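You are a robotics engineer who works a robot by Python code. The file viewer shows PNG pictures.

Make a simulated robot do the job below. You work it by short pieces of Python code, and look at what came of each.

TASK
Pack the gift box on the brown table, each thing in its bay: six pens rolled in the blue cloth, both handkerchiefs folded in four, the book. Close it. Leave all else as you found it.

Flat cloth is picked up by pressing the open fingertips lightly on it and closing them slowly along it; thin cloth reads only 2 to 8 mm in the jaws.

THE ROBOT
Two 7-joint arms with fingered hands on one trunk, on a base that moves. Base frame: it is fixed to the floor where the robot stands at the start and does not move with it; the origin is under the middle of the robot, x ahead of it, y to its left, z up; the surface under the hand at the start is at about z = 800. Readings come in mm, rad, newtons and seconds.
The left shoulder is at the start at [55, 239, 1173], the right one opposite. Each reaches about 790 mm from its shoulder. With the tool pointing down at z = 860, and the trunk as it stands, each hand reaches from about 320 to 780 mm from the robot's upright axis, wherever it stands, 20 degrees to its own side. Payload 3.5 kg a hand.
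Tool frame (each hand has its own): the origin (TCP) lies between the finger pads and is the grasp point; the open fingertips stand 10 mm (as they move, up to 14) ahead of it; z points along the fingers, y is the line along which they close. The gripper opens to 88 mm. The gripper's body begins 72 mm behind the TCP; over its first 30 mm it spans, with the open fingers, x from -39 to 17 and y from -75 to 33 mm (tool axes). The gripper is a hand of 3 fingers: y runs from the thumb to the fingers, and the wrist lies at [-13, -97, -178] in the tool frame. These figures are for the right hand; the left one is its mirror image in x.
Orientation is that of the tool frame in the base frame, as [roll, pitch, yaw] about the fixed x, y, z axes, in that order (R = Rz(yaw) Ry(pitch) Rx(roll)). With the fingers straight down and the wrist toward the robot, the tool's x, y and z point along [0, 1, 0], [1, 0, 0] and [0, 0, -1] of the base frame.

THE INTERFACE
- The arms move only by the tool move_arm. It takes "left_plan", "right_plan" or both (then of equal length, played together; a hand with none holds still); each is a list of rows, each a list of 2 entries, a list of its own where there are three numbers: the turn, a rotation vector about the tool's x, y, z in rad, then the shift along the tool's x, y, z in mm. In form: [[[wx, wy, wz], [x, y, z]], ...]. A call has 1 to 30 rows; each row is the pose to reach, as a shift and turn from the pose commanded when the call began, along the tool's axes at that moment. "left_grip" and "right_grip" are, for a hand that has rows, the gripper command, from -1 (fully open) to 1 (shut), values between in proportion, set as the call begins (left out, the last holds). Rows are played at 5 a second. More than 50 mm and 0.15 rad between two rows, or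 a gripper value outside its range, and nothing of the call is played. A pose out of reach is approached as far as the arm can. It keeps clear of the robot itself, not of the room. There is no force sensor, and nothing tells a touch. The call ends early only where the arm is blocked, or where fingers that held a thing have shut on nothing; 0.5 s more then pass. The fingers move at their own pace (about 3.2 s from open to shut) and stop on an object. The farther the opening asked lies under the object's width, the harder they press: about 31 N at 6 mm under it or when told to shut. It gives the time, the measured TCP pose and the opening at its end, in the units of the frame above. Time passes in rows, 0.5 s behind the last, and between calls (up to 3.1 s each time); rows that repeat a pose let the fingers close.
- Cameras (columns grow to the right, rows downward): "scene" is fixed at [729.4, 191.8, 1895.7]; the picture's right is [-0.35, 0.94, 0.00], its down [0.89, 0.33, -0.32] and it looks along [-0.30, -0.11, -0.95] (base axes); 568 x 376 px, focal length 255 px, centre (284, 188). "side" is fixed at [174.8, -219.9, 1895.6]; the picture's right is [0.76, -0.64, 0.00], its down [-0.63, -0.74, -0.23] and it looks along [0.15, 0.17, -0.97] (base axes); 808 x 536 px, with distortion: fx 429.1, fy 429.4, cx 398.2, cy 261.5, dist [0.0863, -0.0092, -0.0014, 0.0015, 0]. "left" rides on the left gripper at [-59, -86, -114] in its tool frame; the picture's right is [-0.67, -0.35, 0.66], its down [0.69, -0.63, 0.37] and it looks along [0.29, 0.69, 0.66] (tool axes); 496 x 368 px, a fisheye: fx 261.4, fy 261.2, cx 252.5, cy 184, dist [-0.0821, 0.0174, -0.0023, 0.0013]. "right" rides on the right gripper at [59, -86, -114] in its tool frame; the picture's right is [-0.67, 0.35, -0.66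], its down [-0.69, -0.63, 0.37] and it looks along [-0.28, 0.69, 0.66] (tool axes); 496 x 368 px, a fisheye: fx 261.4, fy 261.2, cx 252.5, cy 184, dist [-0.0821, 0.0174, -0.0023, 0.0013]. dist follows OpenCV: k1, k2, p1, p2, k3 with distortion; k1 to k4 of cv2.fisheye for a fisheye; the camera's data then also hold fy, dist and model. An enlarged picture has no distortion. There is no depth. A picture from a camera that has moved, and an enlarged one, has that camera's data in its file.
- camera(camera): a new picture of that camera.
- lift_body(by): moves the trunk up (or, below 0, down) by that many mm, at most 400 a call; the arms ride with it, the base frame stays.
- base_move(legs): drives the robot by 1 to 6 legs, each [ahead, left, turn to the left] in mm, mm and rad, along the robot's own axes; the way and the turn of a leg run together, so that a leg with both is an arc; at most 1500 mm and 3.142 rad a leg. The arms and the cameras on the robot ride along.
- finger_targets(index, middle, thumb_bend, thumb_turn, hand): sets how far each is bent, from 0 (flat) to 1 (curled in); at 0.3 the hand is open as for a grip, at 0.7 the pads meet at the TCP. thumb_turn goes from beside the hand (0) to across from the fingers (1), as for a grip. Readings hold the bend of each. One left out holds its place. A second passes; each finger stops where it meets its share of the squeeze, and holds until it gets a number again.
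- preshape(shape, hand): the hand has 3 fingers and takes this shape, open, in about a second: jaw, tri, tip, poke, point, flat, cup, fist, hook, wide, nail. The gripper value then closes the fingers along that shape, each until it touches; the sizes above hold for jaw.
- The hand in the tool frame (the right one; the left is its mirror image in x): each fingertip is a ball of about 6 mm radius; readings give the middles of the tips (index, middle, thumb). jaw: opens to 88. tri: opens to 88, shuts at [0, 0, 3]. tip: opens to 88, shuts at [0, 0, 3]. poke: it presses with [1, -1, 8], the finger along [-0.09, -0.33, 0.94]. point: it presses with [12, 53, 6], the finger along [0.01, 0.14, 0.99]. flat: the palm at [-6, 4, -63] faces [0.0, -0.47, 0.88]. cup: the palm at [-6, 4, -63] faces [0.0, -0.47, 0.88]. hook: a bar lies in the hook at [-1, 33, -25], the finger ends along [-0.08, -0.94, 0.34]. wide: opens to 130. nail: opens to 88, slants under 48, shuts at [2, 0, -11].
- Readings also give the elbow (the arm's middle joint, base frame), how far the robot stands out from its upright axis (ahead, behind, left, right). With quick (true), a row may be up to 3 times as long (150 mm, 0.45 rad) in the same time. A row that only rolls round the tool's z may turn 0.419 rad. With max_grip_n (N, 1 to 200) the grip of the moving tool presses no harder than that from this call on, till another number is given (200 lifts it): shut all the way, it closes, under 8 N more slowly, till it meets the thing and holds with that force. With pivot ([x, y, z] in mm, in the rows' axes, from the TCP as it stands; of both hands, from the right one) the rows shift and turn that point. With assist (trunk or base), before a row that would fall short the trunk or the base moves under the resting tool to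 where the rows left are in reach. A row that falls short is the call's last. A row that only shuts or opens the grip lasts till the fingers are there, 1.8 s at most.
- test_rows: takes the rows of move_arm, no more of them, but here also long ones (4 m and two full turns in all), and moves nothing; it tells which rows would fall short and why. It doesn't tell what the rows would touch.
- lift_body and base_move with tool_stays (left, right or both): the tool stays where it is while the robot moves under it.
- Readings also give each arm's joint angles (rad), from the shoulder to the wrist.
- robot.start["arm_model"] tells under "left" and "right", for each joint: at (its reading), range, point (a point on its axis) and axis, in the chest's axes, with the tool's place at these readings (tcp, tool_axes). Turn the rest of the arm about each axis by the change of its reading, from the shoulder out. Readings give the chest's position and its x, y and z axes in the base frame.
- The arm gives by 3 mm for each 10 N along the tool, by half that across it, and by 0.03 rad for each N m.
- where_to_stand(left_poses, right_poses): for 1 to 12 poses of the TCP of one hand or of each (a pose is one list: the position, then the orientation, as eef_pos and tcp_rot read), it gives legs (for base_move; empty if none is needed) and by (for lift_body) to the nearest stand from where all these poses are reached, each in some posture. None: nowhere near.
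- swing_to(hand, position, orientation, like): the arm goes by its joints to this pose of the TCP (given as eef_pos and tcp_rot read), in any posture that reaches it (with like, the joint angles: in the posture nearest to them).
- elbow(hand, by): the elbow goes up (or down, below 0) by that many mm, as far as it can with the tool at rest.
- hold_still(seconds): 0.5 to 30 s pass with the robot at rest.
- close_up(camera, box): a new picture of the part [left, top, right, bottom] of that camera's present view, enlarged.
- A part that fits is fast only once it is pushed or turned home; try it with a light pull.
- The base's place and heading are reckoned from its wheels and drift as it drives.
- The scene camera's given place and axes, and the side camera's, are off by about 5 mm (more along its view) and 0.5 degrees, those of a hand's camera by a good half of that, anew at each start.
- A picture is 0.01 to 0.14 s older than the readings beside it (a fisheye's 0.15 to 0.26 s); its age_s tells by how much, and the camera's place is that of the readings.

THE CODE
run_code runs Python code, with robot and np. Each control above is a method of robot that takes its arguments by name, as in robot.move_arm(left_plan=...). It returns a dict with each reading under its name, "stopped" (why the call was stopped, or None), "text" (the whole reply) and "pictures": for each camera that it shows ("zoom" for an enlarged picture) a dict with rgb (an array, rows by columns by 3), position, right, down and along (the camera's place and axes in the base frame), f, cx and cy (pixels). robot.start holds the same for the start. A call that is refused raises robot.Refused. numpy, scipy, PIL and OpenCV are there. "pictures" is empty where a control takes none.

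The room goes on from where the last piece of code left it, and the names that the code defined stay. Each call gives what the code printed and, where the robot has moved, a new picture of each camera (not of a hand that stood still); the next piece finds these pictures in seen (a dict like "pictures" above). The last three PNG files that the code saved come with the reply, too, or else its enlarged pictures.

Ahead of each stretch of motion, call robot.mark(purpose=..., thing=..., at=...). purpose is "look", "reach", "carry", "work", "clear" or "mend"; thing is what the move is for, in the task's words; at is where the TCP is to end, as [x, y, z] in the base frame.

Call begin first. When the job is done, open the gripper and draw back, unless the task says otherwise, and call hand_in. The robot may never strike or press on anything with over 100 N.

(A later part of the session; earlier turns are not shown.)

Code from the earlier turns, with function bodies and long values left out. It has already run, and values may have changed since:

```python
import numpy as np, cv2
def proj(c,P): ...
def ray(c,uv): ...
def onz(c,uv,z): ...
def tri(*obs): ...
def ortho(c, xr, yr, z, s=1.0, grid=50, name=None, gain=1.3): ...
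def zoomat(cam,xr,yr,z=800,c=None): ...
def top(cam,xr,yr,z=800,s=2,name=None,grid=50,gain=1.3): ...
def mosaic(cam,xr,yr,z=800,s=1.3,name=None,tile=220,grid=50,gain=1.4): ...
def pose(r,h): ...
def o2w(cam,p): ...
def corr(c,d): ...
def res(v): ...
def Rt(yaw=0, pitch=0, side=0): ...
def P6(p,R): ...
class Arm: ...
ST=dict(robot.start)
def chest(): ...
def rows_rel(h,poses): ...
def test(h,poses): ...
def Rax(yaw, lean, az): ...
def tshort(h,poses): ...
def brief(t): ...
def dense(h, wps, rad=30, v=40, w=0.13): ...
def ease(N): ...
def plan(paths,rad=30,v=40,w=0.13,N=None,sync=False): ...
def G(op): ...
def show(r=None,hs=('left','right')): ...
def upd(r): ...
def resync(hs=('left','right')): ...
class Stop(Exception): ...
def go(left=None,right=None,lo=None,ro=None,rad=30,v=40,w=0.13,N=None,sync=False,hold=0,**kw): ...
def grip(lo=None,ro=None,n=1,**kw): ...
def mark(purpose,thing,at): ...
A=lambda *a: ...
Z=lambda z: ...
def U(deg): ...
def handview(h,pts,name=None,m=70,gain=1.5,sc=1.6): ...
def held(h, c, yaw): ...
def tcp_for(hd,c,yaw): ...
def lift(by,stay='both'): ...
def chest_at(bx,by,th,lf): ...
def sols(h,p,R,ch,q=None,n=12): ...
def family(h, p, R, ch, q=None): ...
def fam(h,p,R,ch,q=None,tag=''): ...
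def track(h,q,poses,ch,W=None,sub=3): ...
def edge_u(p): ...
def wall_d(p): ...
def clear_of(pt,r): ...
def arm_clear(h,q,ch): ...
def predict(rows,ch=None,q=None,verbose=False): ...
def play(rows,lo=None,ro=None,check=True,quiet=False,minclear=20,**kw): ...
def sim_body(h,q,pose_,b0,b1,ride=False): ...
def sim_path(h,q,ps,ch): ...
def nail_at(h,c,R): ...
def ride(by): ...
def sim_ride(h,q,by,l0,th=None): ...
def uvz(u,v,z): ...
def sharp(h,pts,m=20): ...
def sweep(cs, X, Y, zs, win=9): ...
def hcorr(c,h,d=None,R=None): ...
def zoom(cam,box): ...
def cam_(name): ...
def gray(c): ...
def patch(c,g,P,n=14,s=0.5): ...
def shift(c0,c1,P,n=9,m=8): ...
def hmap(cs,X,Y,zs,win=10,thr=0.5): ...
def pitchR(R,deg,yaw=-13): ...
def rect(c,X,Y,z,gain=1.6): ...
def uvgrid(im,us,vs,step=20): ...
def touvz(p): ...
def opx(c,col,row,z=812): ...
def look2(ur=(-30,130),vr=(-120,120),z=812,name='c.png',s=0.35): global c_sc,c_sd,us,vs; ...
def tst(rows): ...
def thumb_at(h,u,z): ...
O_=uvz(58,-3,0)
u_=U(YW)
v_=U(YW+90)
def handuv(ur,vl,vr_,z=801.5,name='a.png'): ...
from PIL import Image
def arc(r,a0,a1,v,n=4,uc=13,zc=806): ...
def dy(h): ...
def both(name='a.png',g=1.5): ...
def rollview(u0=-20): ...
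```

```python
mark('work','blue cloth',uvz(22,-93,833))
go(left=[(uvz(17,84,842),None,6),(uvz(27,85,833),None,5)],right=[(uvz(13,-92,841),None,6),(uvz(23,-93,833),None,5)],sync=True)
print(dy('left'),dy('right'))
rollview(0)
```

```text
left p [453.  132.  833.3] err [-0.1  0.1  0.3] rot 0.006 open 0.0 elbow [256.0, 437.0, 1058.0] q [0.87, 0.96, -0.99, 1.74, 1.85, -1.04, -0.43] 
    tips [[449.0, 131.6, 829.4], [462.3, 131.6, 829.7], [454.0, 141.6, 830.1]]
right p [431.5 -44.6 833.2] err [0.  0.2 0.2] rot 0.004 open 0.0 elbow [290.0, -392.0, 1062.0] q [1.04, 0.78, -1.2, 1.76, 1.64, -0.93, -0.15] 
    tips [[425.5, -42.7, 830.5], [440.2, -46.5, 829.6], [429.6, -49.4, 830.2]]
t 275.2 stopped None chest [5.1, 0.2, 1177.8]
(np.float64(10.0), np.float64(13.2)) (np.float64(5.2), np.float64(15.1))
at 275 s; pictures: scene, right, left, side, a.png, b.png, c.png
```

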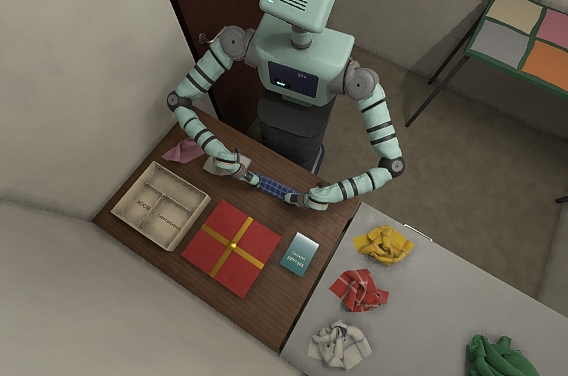

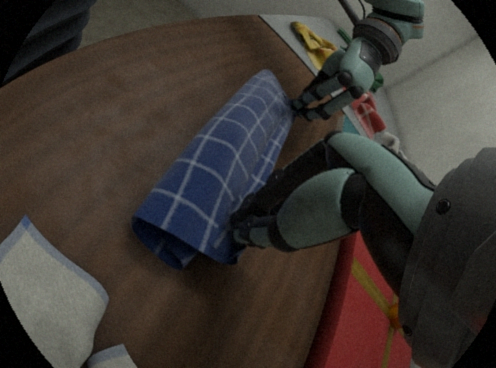

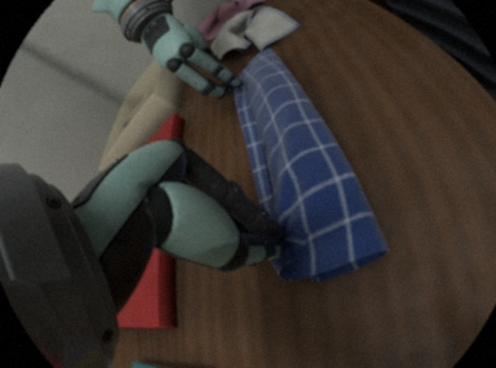

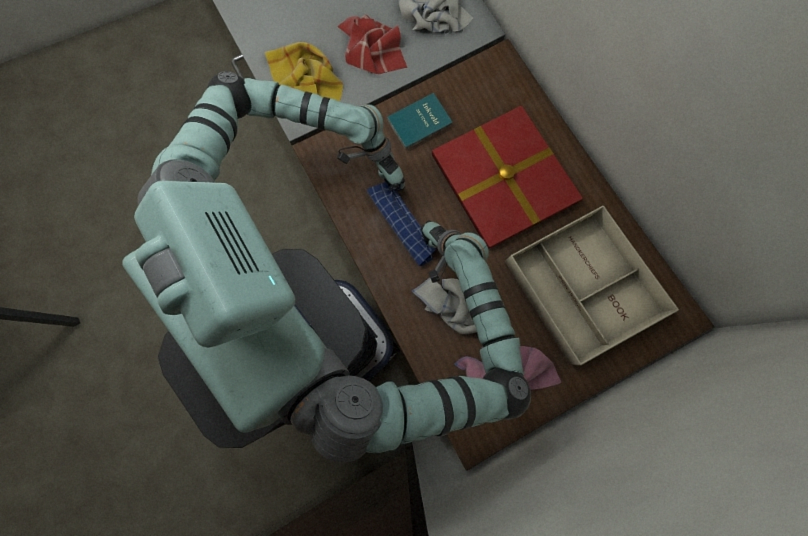

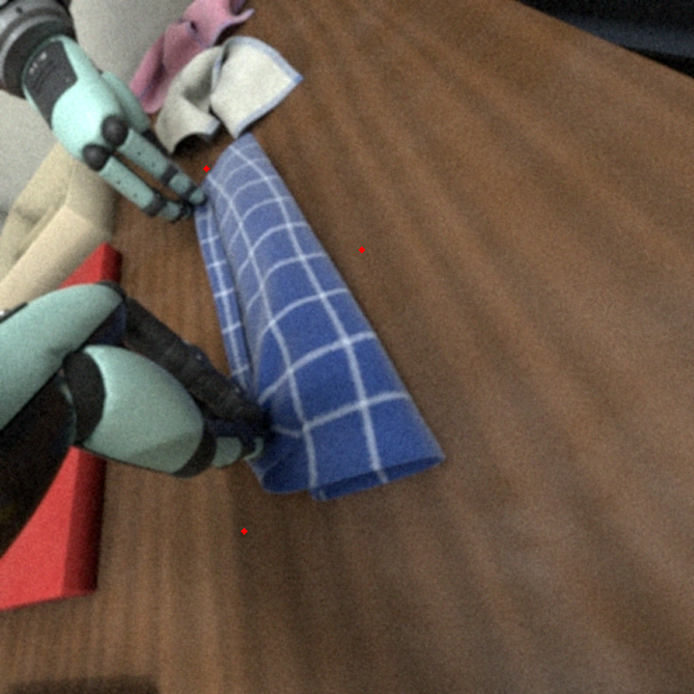

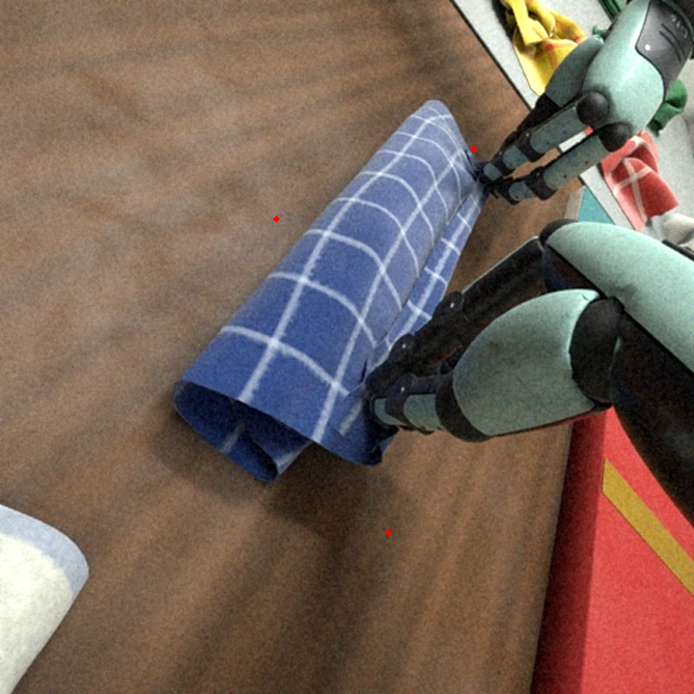

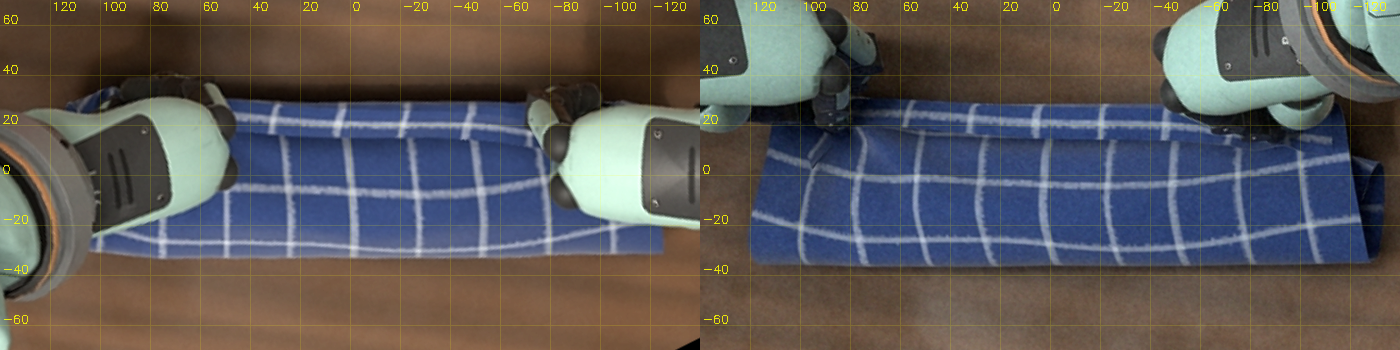

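```python
mark('work','blue cloth',uvz(22,-93,816))
go(left=[(uvz(29,85,824),None,5),(uvz(26,85,816),None,4)],right=[(uvz(25,-93,824),None,5),(uvz(23,-93,816),None,4)],sync=True,quiet=True)
mark('clear','blue cloth',uvz(32,-102,850))
go(left=[(uvz(26,91,816),None,2)],right=[(uvz(23,-99,816),None,2)],lo=14,ro=14,N=4,quiet=True)
go(left=[(uvz(33,94,830),None,8),(uvz(36,100,855),None,12)],right=[(uvz(30,-102,830),None,8),(uvz(33,-104,855),None,12)],sync=True)
rollview(0)
```

```text
left p [463.3 145.6 855.2] err [-0.3 -0.4  0.2] rot 0.006 open 16.4 elbow [257.0, 444.0, 1072.0] q [0.9, 1.0, -0.97, 1.73, 1.93, -1.09, -0.45] 
    tips [[460.0, 132.1, 852.7], [474.7, 133.5, 852.4], [461.4, 159.0, 852.1]]
right p [439.8 -56.6 855.4] err [-0.5  0.1  0.4] rot 0.004 open 15.2 elbow [291.0, -401.0, 1077.0] q [1.07, 0.83, -1.18, 1.78, 1.72, -0.96, -0.17] 
    tips [[436.6, -43.3, 852.5], [450.4, -44.7, 853.0], [437.5, -70.0, 853.2]]
t 280.9 stopped None chest [5.1, 0.2, 1177.8]
at 281 s; pictures: scene, right, left, side, a.png, b.png, c.png
```

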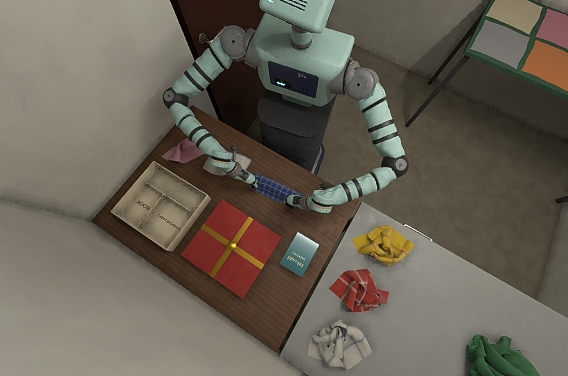

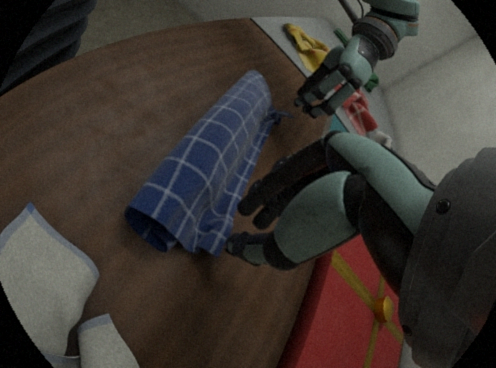

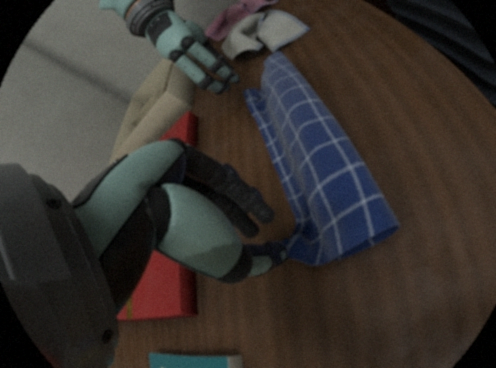

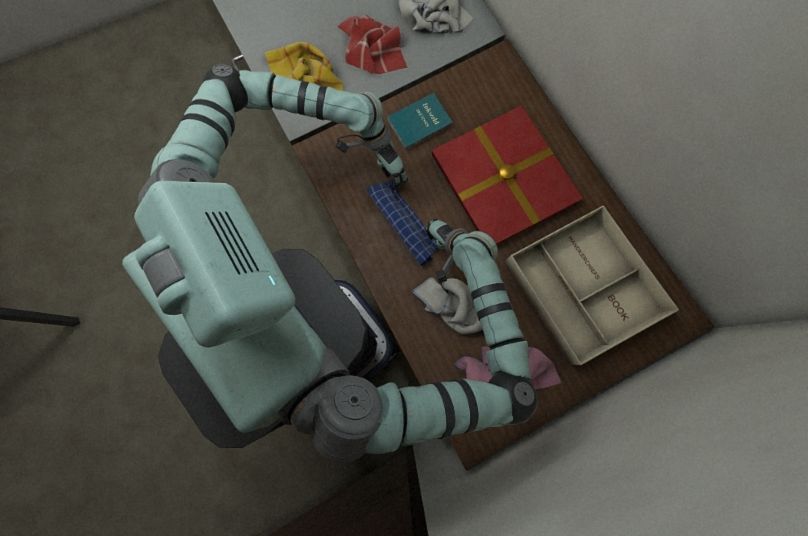

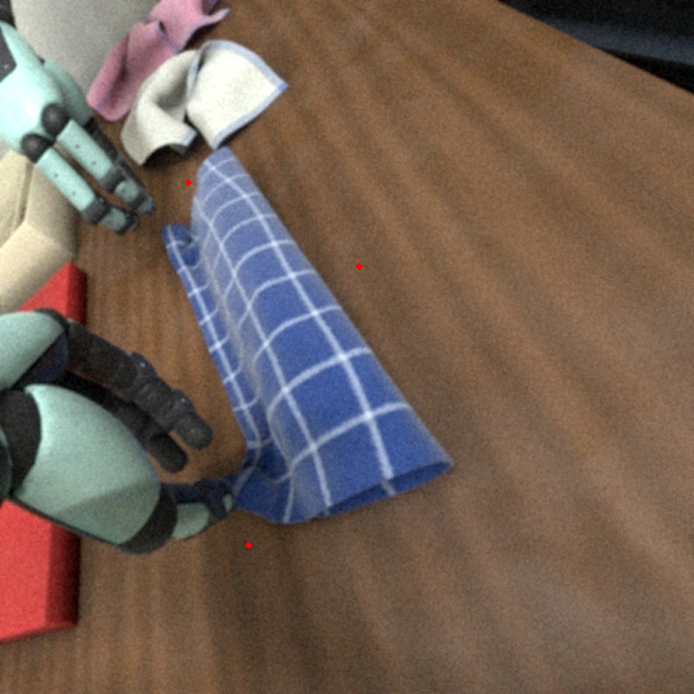

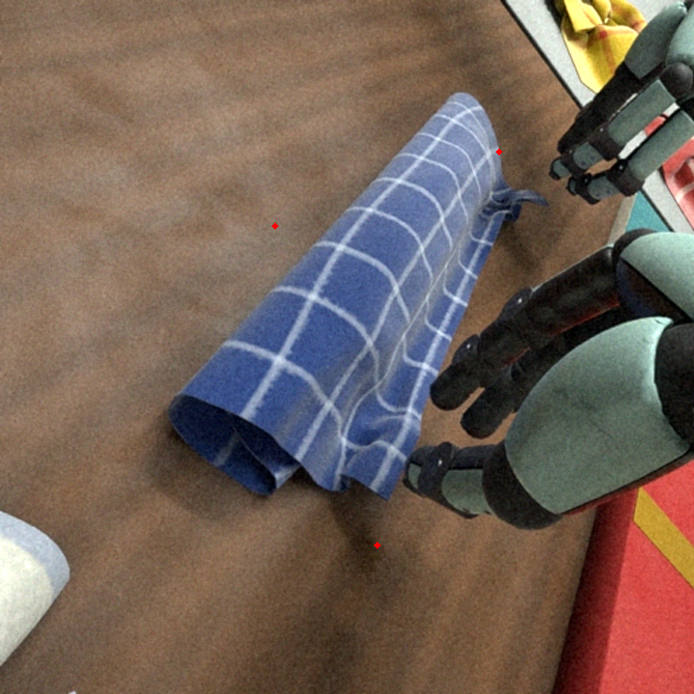

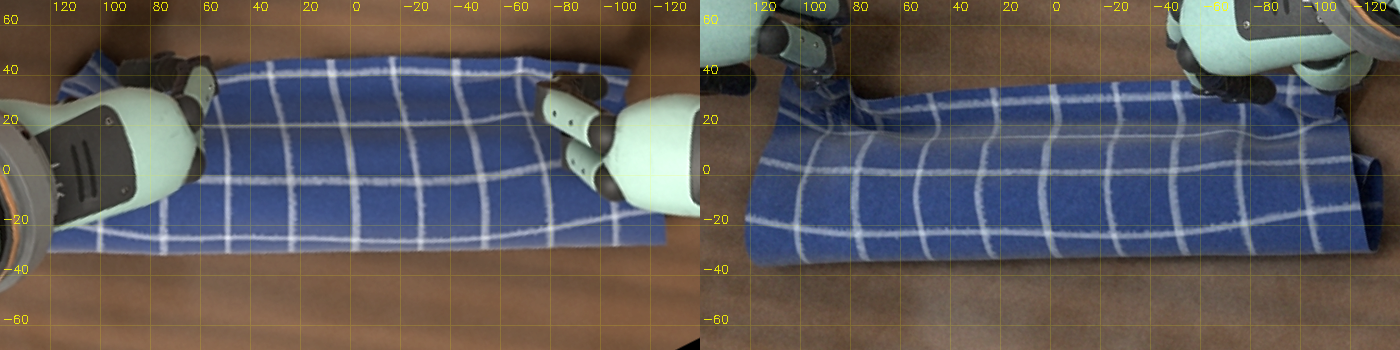

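```python
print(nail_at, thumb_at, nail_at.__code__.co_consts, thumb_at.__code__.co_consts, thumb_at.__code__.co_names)
us2=np.arange(60,-50,-.33); vs2=np.arange(135,-135,-.33); UU,VV=np.meshgrid(us2,vs2,indexing='ij')
X=O_[0]+UU*u_[0]+VV*v_[0]; Y=O_[1]+UU*u_[1]+VV*v_[1]
c1=zoomat('scene',[X.min(),X.max()],[Y.min(),Y.max()],820); c2=zoomat('side',[X.min(),X.max()],[Y.min(),Y.max()],820)
zb,bs,col=hmap([c1,c2],X,Y,np.arange(798,848,.5),win=14,thr=0.55)
Image.fromarray(np.vstack([uvgrid(rect(c1,X,Y,830),us2,vs2),uvgrid(rect(c2,X,Y,830),us2,vs2),uvgrid(col,us2,vs2)])).save('c.png')
for v in (52,27,1,-25,-50):
    j=np.argmin(abs(vs2-v)); print(v,[(u,float(zb[np.argmin(abs(us2-u)),j]),round(float(bs[np.argmin(abs(us2-u)),j]),1)) for u in range(-30,40,6)])
handview('right',[uvz(-35,-125,803),uvz(20,-125,835)],'b.png',m=10,gain=3.0,sc=1.4)
```

```text
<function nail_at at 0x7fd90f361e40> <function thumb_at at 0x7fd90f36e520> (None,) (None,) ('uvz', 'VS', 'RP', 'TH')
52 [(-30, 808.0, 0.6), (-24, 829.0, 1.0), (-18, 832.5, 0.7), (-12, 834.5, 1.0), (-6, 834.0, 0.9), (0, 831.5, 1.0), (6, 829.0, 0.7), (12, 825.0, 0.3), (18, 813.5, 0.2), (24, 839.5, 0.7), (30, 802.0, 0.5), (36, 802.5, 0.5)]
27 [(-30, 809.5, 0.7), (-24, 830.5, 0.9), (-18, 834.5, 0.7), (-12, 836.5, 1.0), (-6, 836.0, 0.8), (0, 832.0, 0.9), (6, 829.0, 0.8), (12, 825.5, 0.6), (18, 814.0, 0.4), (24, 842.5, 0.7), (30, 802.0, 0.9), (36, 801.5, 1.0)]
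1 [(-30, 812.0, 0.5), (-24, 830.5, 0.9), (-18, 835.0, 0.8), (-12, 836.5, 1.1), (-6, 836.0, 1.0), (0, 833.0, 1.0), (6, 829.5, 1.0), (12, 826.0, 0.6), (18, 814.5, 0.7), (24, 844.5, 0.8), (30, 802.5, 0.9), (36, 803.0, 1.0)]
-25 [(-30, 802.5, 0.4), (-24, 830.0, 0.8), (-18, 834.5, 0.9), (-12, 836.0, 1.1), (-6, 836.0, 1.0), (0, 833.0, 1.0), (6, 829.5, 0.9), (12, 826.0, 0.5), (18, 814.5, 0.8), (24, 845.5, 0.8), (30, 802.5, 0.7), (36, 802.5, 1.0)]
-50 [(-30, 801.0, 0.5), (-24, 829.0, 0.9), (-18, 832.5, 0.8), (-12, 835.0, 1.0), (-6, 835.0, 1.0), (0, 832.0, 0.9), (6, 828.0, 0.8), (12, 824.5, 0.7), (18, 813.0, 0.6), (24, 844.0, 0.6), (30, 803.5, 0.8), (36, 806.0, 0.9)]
at 281 s; pictures: c.png, b.png
```

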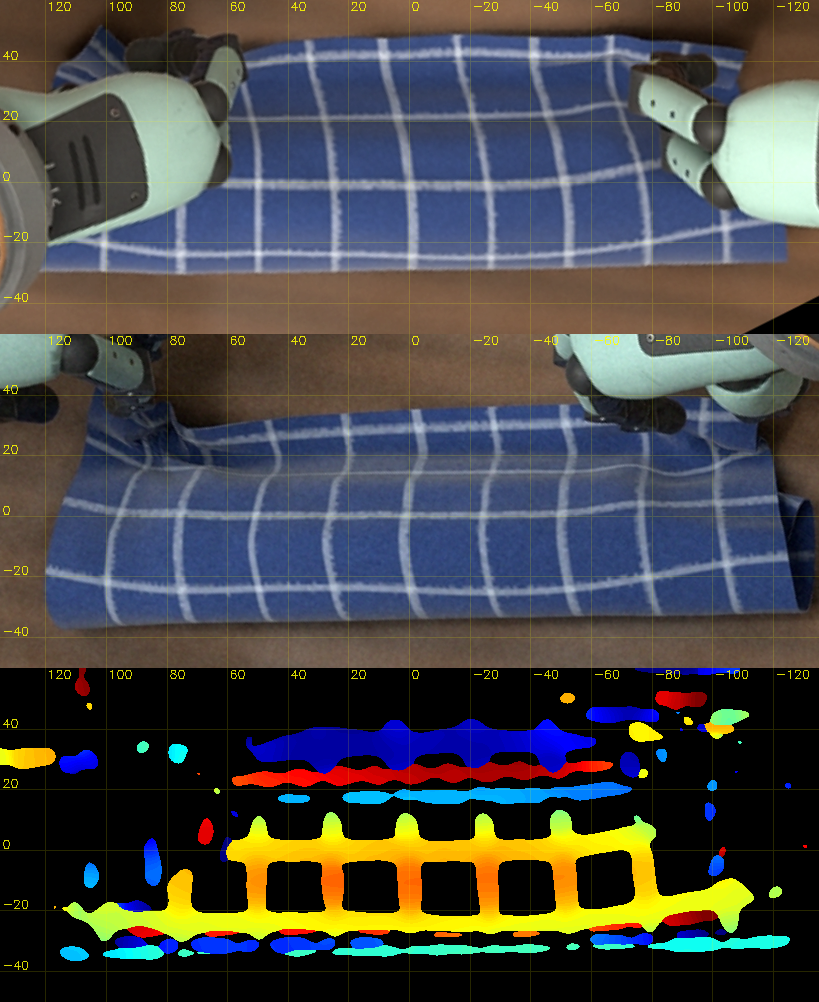

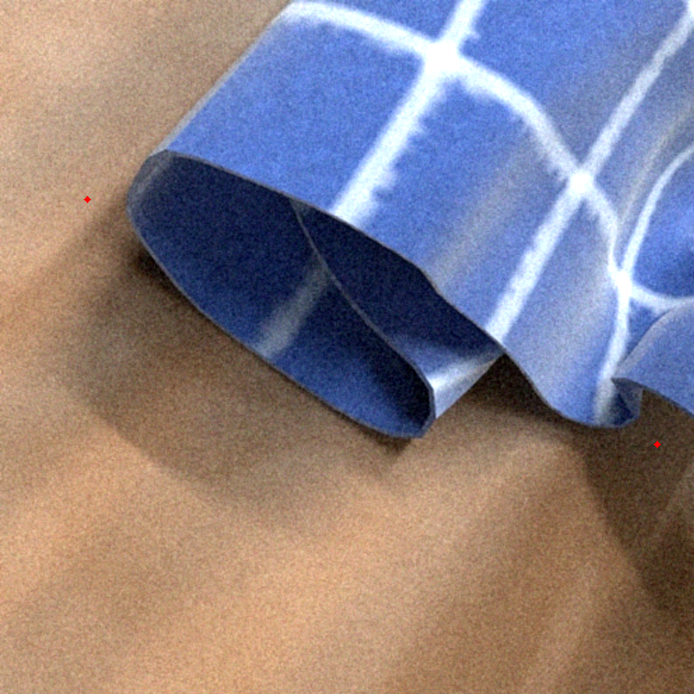

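```python
mark('reach','pen roll',uvz(-7,0,813))
RR0=Rt(-4.5,0)
go(left=[(uvz(20,170,885),Rt(-70),30),(uvz(-10,215,880),Rt(-55),30)],right=[(uvz(15,-70,872),Rt(45),25),(uvz(-7,-2,862),RR0,22),(uvz(-7,0,835),RR0,12)],ro=68,sync=True)
for h in('right',):
    p,R=pose(ST,h); print(h,[np.round(touvz(p+R@np.array(t)),1) for t in ST[h+'_fingertips']])
handview('left',[uvz(-70,0,803),uvz(60,0,900)],'a.png',m=14,gain=2.0,sc=1.6)
look2((-70,70),(-140,140),z=825,s=0.4)
```

```text
Traceback (most recent call last):
  File "code101", line 3, in <module>
    go(left=[(uvz(20,170,885),Rt(-70),30),(uvz(-10,215,880),Rt(-55),30)],right=[(uvz(15,-70,872),Rt(45),25),(uvz(-7,-2,862),RR0,22),(uvz(-7,0,835),RR0,12)],ro=68,sync=True)
    ~~^^^^^^^^^^^^^^^^^^^^^^^^^^^^^^^^^^^^^^^^^^^^^^^^^^^^^^^^^^^^^^^^^^^^^^^^^^^^^^^^^^^^^^^^^^^^^^^^^^^^^^^^^^^^^^^^^^^^^^^^^^^^^^^^^^^^^^^^^^^^^^^^^^^^^^^^^^^^^^^^^^^^^^
  File "code10", line 70, in go
    rows=plan(paths,rad,v,w,N,sync)
  File "code10", line 31, in plan
    dt=np.maximum(np.diff(Dn['left'][3]),np.diff(Dn['right'][3])); T=np.r_[0,np.cumsum(dt)]
ValueError: operands could not be broadcast together with shapes (200,) (300,)
at 281 s; pictures: none, as the robot has not moved
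```

```python
go(left=[(uvz(20,165,880),Rt(-72),30),(uvz(-5,205,882),Rt(-60),30),(uvz(-10,215,880),Rt(-55),30)],right=[(uvz(15,-70,872),Rt(45),25),(uvz(-7,-2,862),RR0,22),(uvz(-7,0,835),RR0,12)],ro=68,sync=True)
for h in('right',):
    p,R=pose(ST,h); print(h,[np.round(touvz(p+R@np.array(t)),1) for t in ST[h+'_fingertips']])
handview('left',[uvz(-70,0,803),uvz(60,0,900)],'a.png',m=14,gain=2.0,sc=1.6)
look2((-70,70),(-140,140),z=825,s=0.4)
```

```text
left p [429.  265.5 879.8] err [-0.2  0.5 -0.2] rot 0.0 open 16.4 elbow [165.0, 520.0, 1139.0] q [0.65, 1.43, -0.86, 2.02, 1.74, -0.78, -0.11] 
    tips [[432.3, 252.1, 877.1], [444.7, 260.1, 876.8], [421.0, 276.5, 876.9]]
right p [410.5  51.1 835.1] err [-0.4  0.4  0.1] rot 0.003 open 67.9 elbow [288.0, -239.0, 984.0] q [0.97, 0.22, -1.2, 1.77, 0.98, -2.17, 2.29] 
    tips [[450.6, 53.1, 831.4], [449.5, 38.9, 831.5], [368.9, 53.9, 832.8]]
t 284.7 stopped None chest [4.8, 0.9, 1177.9]
right [array([ 32.3,   6.4, 831.4]), array([ 32.6,  -7.9, 831.5]), array([-49.1,  -1. , 832.8])]
at 285 s; pictures: scene, right, left, side, a.png, c.png
```

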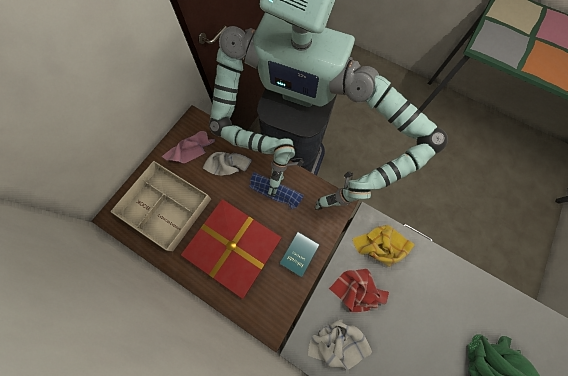

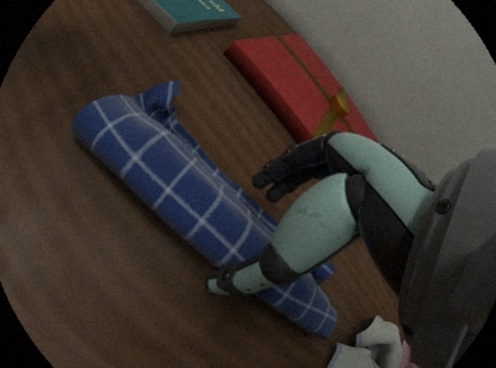

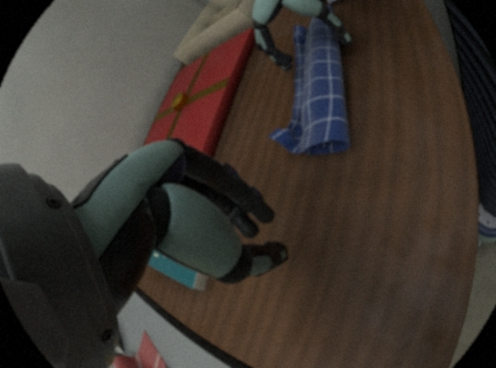

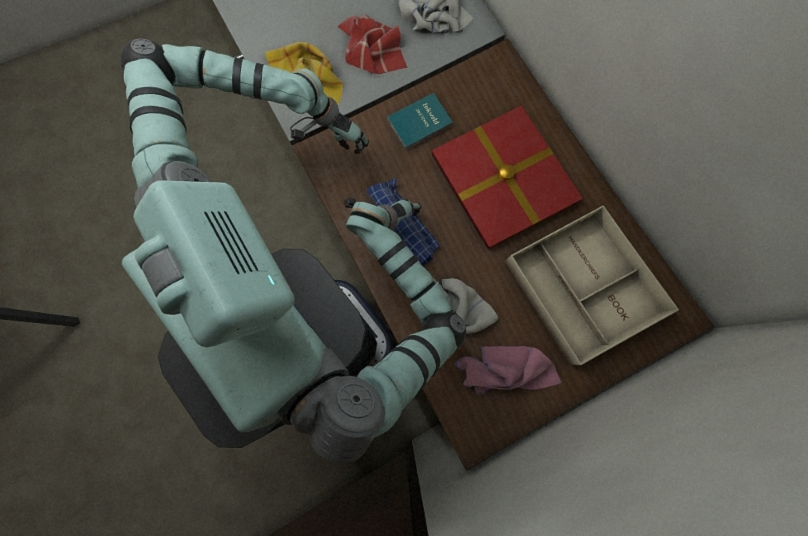

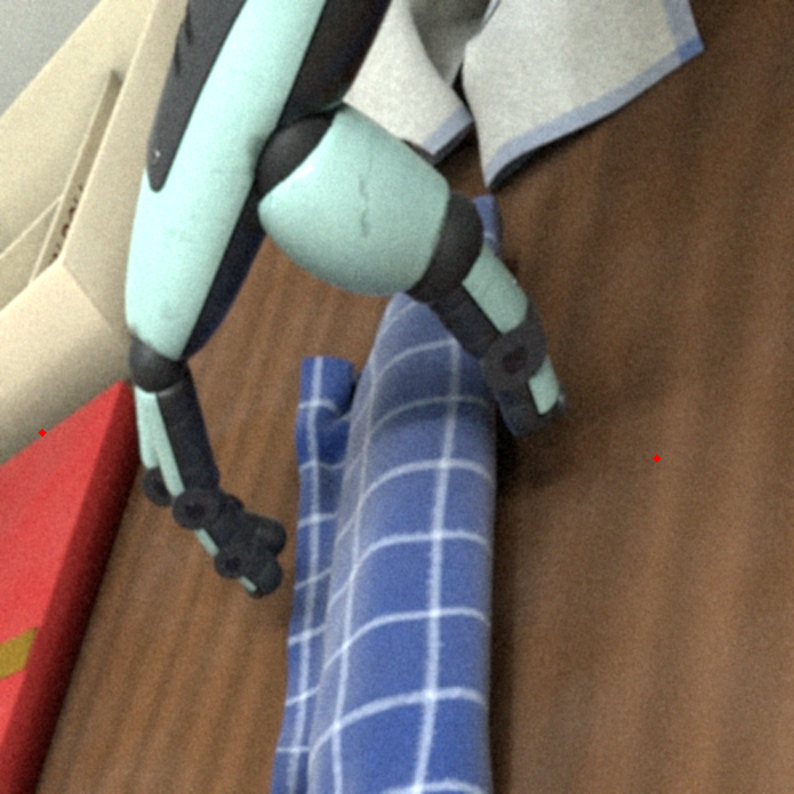

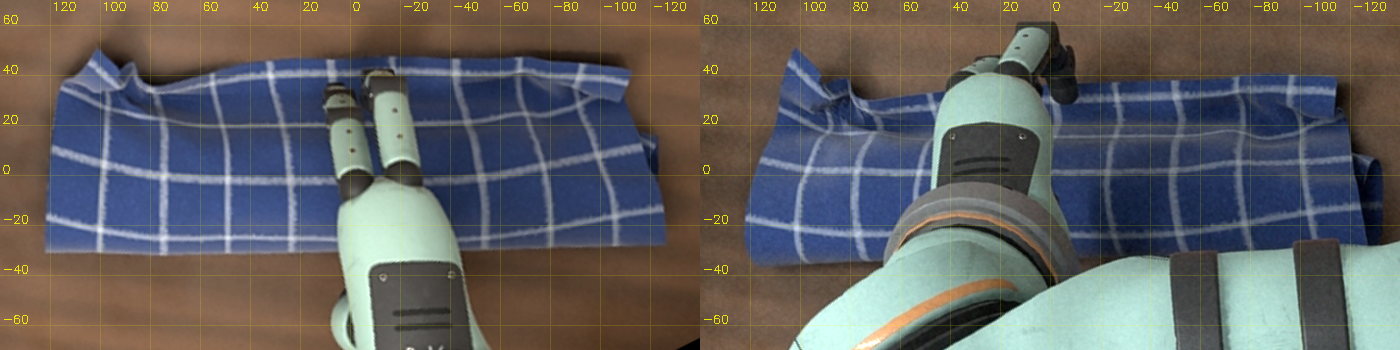

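```python
go(right=[(uvz(-7,-1,812.5),RR0,9)],quiet=True)
grip(ro=0,n=6,max_grip_n=10)
print(ST['right_fingertips'])
def profile(name='a.png',hh='right',cam='left',x0=0):
    c=cam_(cam); p,R=pose(ST,hh)
    pts=[p+R@A(x0,y,z) for y in(-80,80) for z in(-100,25)]
    z=handview(cam,pts,None,m=6)
    ys=np.arange(85,-85,-.25); zs=np.arange(-100,35,.25); YY,ZZ=np.meshgrid(ys,zs)
    P=p+np.stack([np.full_like(YY,x0),YY,ZZ],-1)@R.T
    uv=proj(z,P).astype(np.float32); im=np.clip(cv2.remap(z['rgb'],uv[...,0],uv[...,1],cv2.INTER_CUBIC)*2.0,0,255).astype(np.uint8)
    for y in range(-80,81,20): q=int((85-y)*4); cv2.line(im,(q,0),(q,im.shape[0]),(200,200,0),1); cv2.putText(im,str(y),(q+2,12),0,.4,(255,255,0),1)
    for zz in range(-100,31,20): q=int((zz+100)*4); cv2.line(im,(0,q),(im.shape[1],q),(200,200,0),1); cv2.putText(im,str(zz),(2,q-2),0,.4,(255,255,0),1)
    Image.fromarray(im).save(name)
profile()
look2((-70,70),(-140,140),z=825,s=0.4)
```

```text
right p [411.2  50.  812.7] err [0.4 0.3 0.2] rot 0.003 open 30.4 elbow [288.0, -242.0, 983.0] q [0.97, 0.22, -1.26, 1.73, 0.92, -2.08, 2.27] 
    tips [[424.4, 53.8, 808.4], [422.7, 40.3, 807.8], [375.3, 53.2, 811.2]]
t 289.8 stopped None chest [4.7, 0.9, 1178.0]
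[[4.8, 12.9, 4.3], [-8.8, 12.2, 4.9], [0.4, -36.0, 1.6]]
at 291 s; pictures: scene, right, side, a.png, c.png
```

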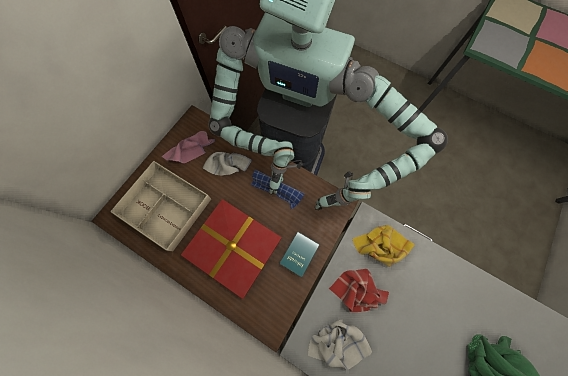

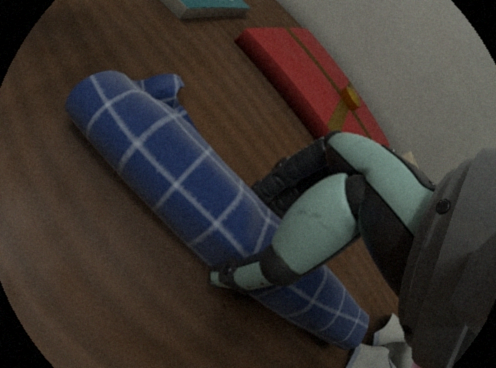

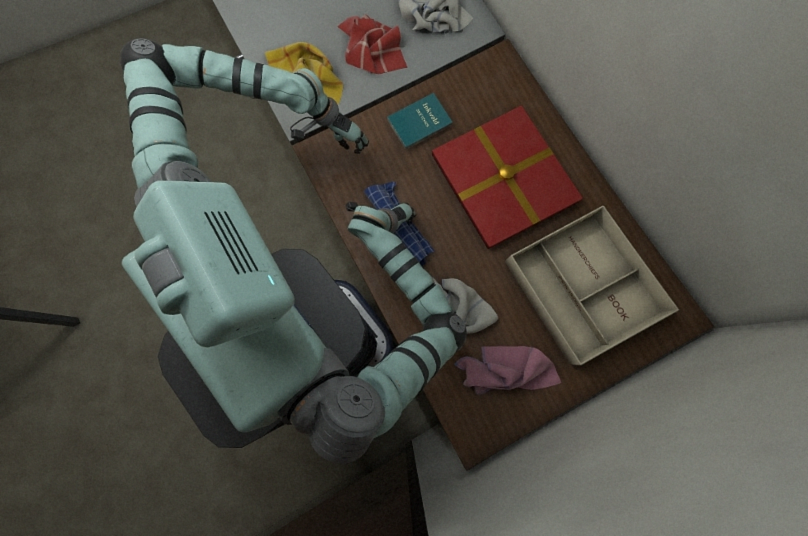

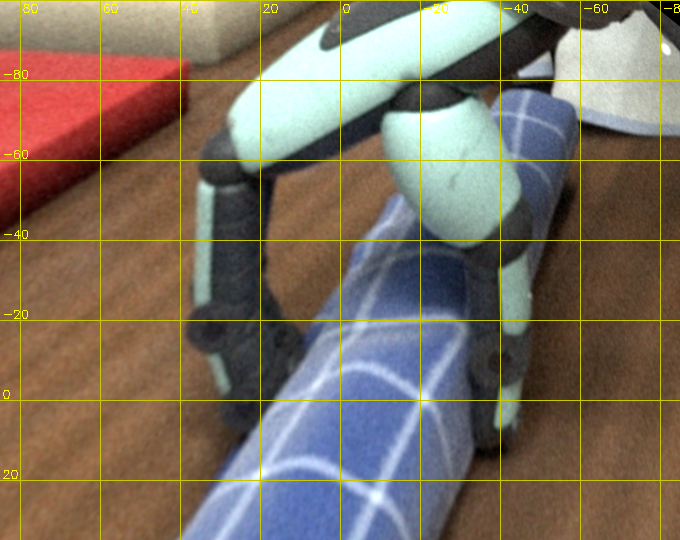

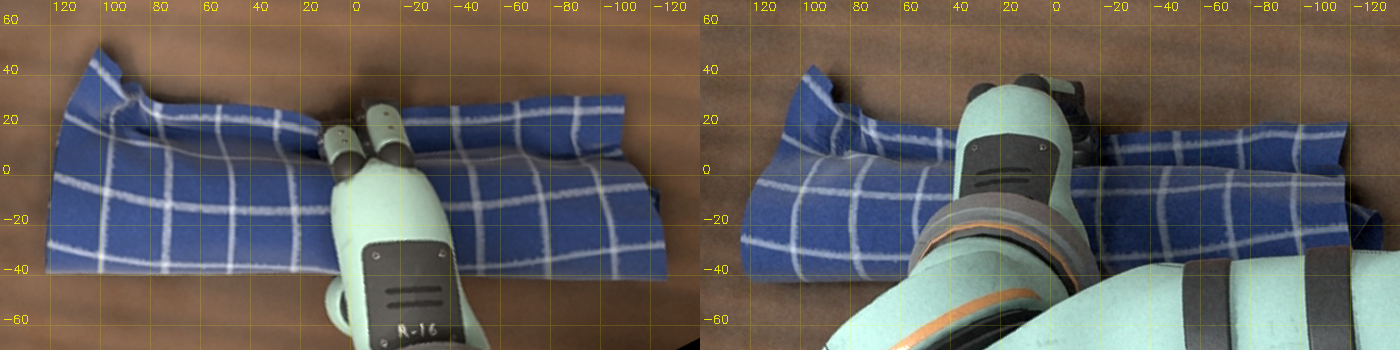

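```python
mark('carry','pen roll',uvz(-7,-1,845))
go(right=[(uvz(-7,-1,842),RR0,7)])
print(ST['right_fingertips'])
profile()
handview('right',[uvz(-45,-130,803),uvz(20,130,865)],'b.png',m=10,gain=2.0,sc=1.6)
look2((-70,70),(-140,140),z=855,s=0.4)
```

```text
right p [411.2  50.2 842.2] err [0.4 0.5 0.2] rot 0.003 open 30.4 elbow [289.0, -240.0, 985.0] q [0.97, 0.22, -1.19, 1.78, 1.0, -2.2, 2.3] 
    tips [[424.4, 54.0, 837.9], [422.7, 40.5, 837.3], [375.3, 53.4, 840.7]]
t 293.1 stopped None chest [4.8, 0.9, 1178.0]
[[4.8, 12.9, 4.3], [-8.8, 12.2, 4.9], [0.4, -36.0, 1.6]]
at 295 s; pictures: scene, right, side, a.png, b.png, c.png
```

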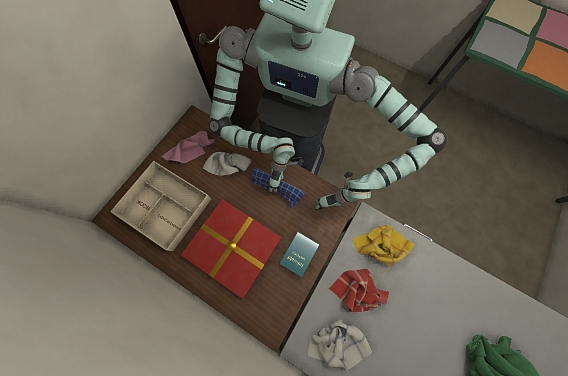

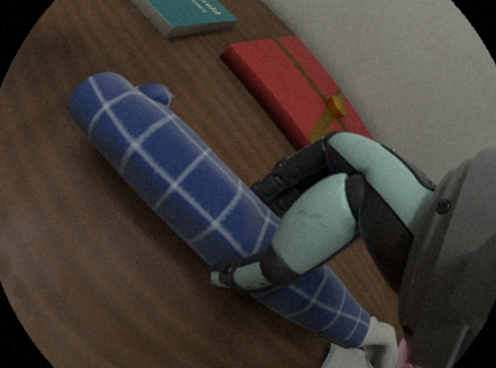

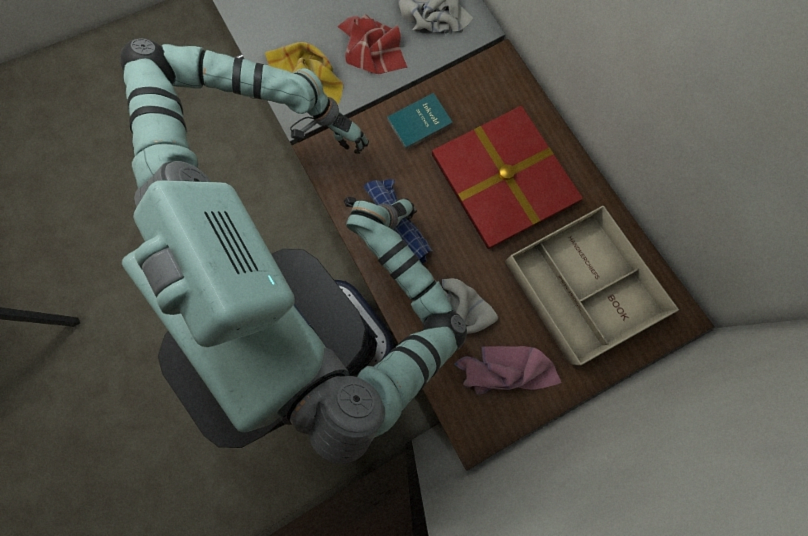

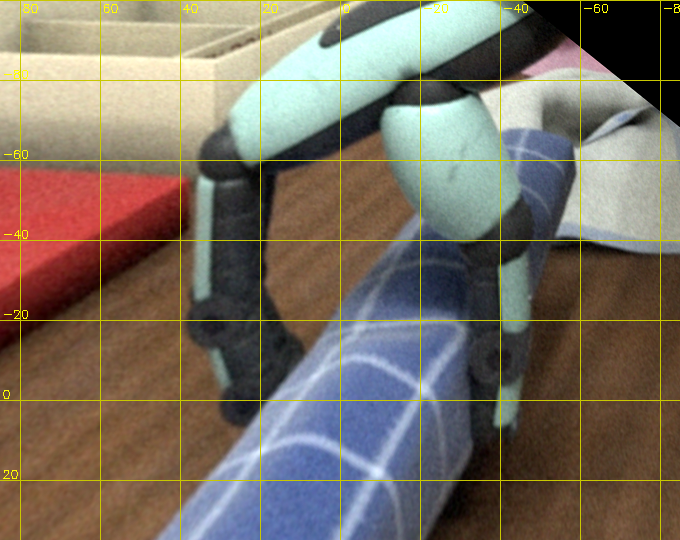

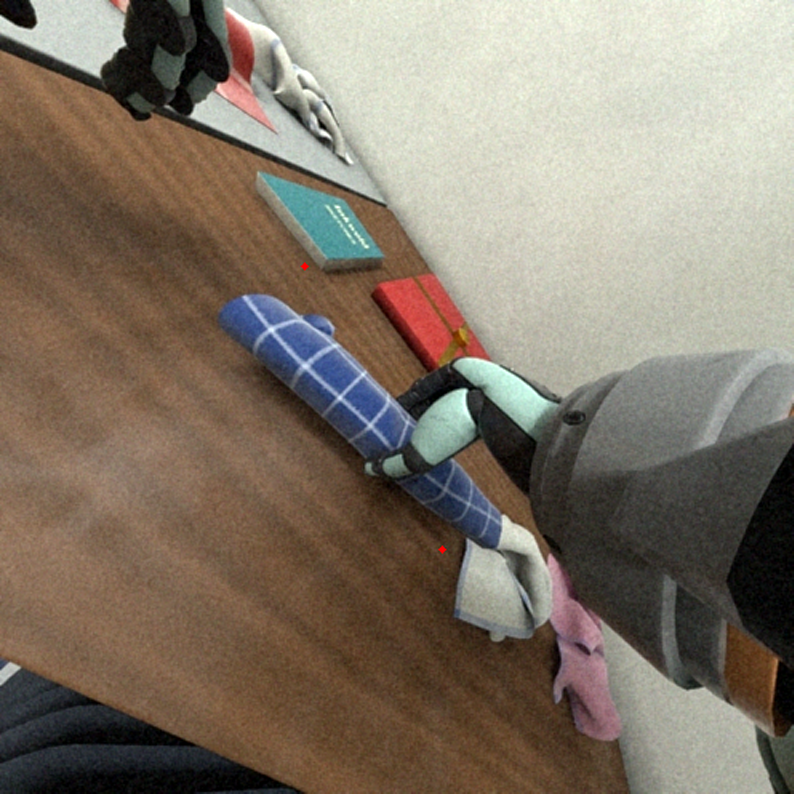

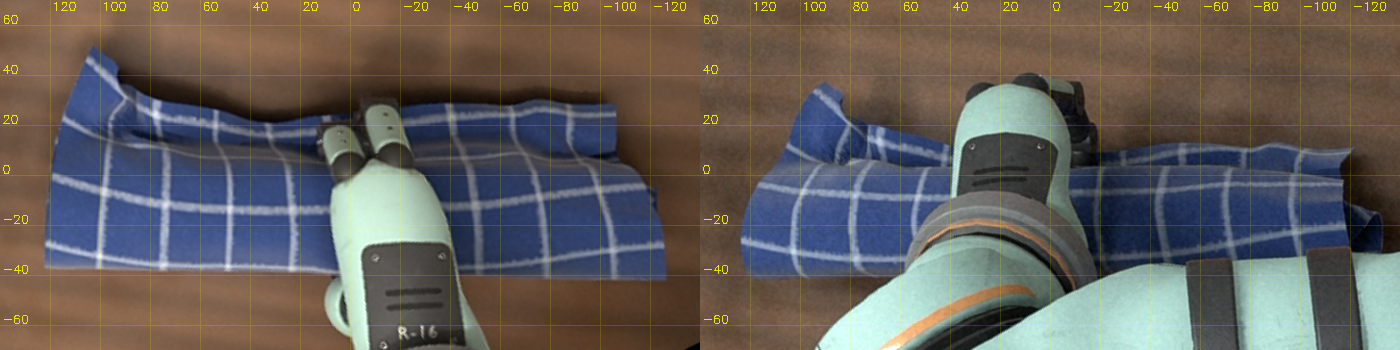

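```python
BN=A(555.4,-205.5,0); bu=U(-10.8); bv=U(-100.8)
def bx(u,v,z): return BN+u*bu+v*bv+Z(z)
def tobx(p): d=np.array(p,float)-BN; return np.array([d@bu,d@bv,d[2]])
RB=Rt(-9.3,0)
print(ST['right_bend'])
mark('carry','pen roll',bx(52,147.5,818))
go(right=[(uvz(0,-20,893),RR0,20),(bx(40,110,908),RB,32),(bx(52,147.5,902),RB,20),(bx(52,147.5,880),RB,10)],rad=45)
print(ST['right_fingertips'])
def boxview(ur=(-20,130),vr=(-15,310),z=862.5,name='c.png',s=0.4,cams=('scene','side'),gain=1.3,lines=True):
    us=np.arange(ur[1],ur[0],-s); vs=np.arange(vr[0],vr[1],s); UU,VV=np.meshgrid(us,vs,indexing='ij')
    X=BN[0]+UU*bu[0]+VV*bv[0]; Y=BN[1]+UU*bu[1]+VV*bv[1]; ims=[]
    for cn in cams:
        c=zoomat(cn,[X.min(),X.max()],[Y.min(),Y.max()],z) if cn in('scene','side') else cam_(cn)
        im=rect(c,X,Y,z,gain).copy()
        if lines:
            ov=im.copy()
            for u in range(int(np.ceil(ur[0]/20))*20,ur[1],20): r=int((ur[1]-u)/s); cv2.line(ov,(0,r),(im.shape[1],r),(255,255,0),1); cv2.putText(im,str(u),(2,r-2),0,.4,(255,0,0),1);cv2.putText(ov,str(u),(2,r-2),0,.4,(255,0,0),1)
            for v in range(int(np.ceil(vr[0]/20))*20,vr[1],20): q=int((v-vr[0])/s); cv2.line(ov,(q,0),(q,im.shape[0]),(255,255,0),1); cv2.putText(im,str(v),(q+2,12),0,.4,(255,0,0),1);cv2.putText(ov,str(v),(q+2,12),0,.4,(255,0,0),1)
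            im=cv2.addWeighted(im,.7,ov,.3,0)
        ims.append(im)
    Image.fromarray(np.vstack(ims) if ims[0].shape[1]>1.3*ims[0].shape[0] else np.hstack(ims)).save(name)
boxview(cams=('scene','side','right'))
```

```text
[0.63, 0.63, 0.48, 0.99]
right p [ 578.3 -360.6  879.7] err [-0.5 -0.5 -0.3] rot 0.003 open 30.4 elbow [216.0, -472.0, 1070.0] q [0.76, 1.06, -0.68, 1.57, 1.12, -1.26, 1.14] 
    tips [[591.8, -358.0, 875.4], [588.9, -371.3, 874.8], [542.8, -354.3, 878.0]]
t 300.1 stopped None chest [5.0, -0.1, 1178.0]
[[4.8, 12.9, 4.3], [-8.8, 12.2, 4.9], [0.4, -36.0, 1.6]]
at 301 s; pictures: scene, right, side, c.png
```

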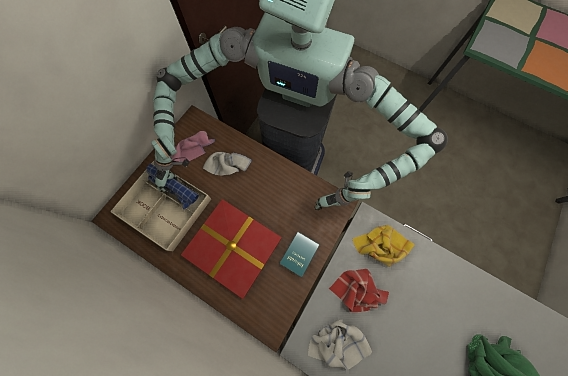

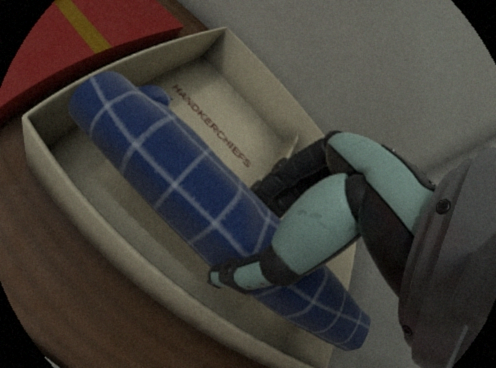

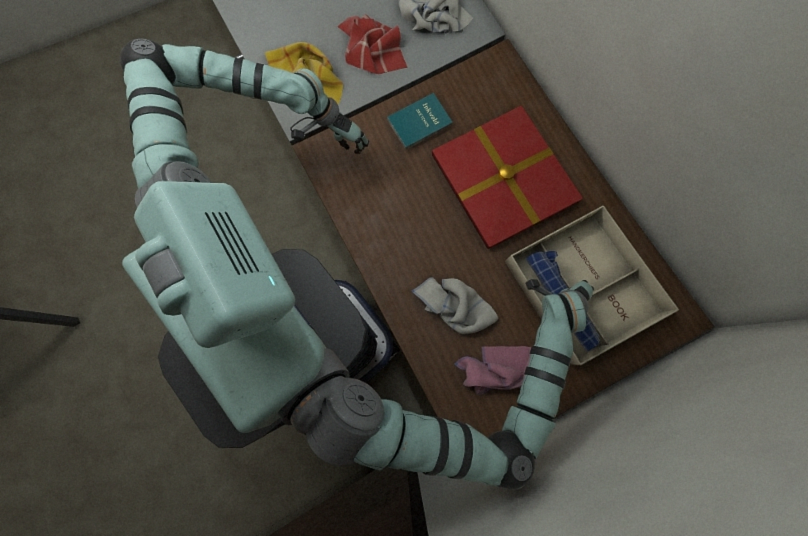

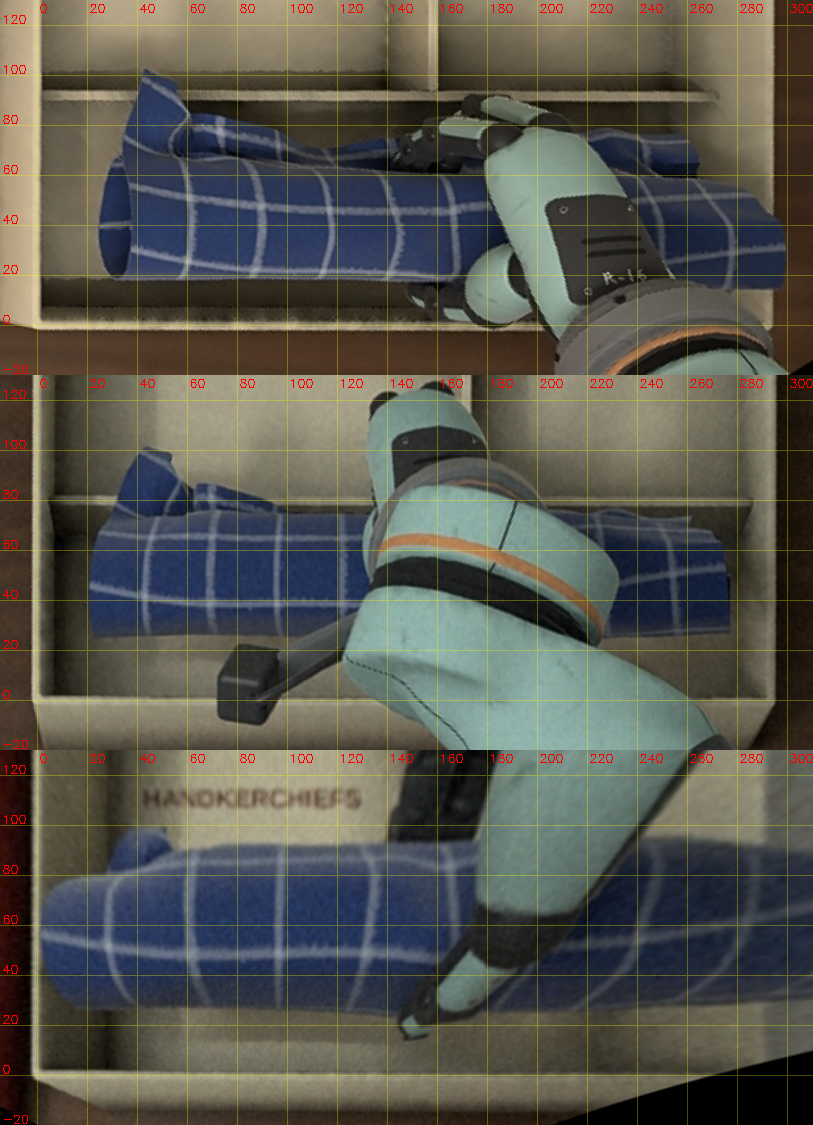

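```python
RB2=Rt(-9.6,-4)
go(right=[(bx(51,147.5,862),RB2,10),(bx(50.3,147.5,835),RB2,9),(bx(50.3,147.5,818),RB2,5)])
print(ST['right_fingertips'],ST['right_bend'])
boxview(cams=('scene','side'),z=834.5)
```

```text
right p [ 576.8 -360.3  818.3] err [-0.4 -0.5  0.3] rot 0.006 open 30.0 elbow [223.0, -454.0, 1045.0] q [0.74, 0.96, -0.72, 1.41, 1.08, -1.18, 1.05] 
    tips [[590.0, -357.6, 813.1], [587.0, -370.9, 812.6], [541.3, -354.0, 819.1]]
t 306.7 stopped None chest [4.7, 0.2, 1178.1]
[[4.8, 12.9, 4.3], [-8.8, 12.2, 4.9], [0.4, -36.0, 1.6]] [0.63, 0.63, 0.48, 0.99]
at 307 s; pictures: scene, right, side, c.png
```

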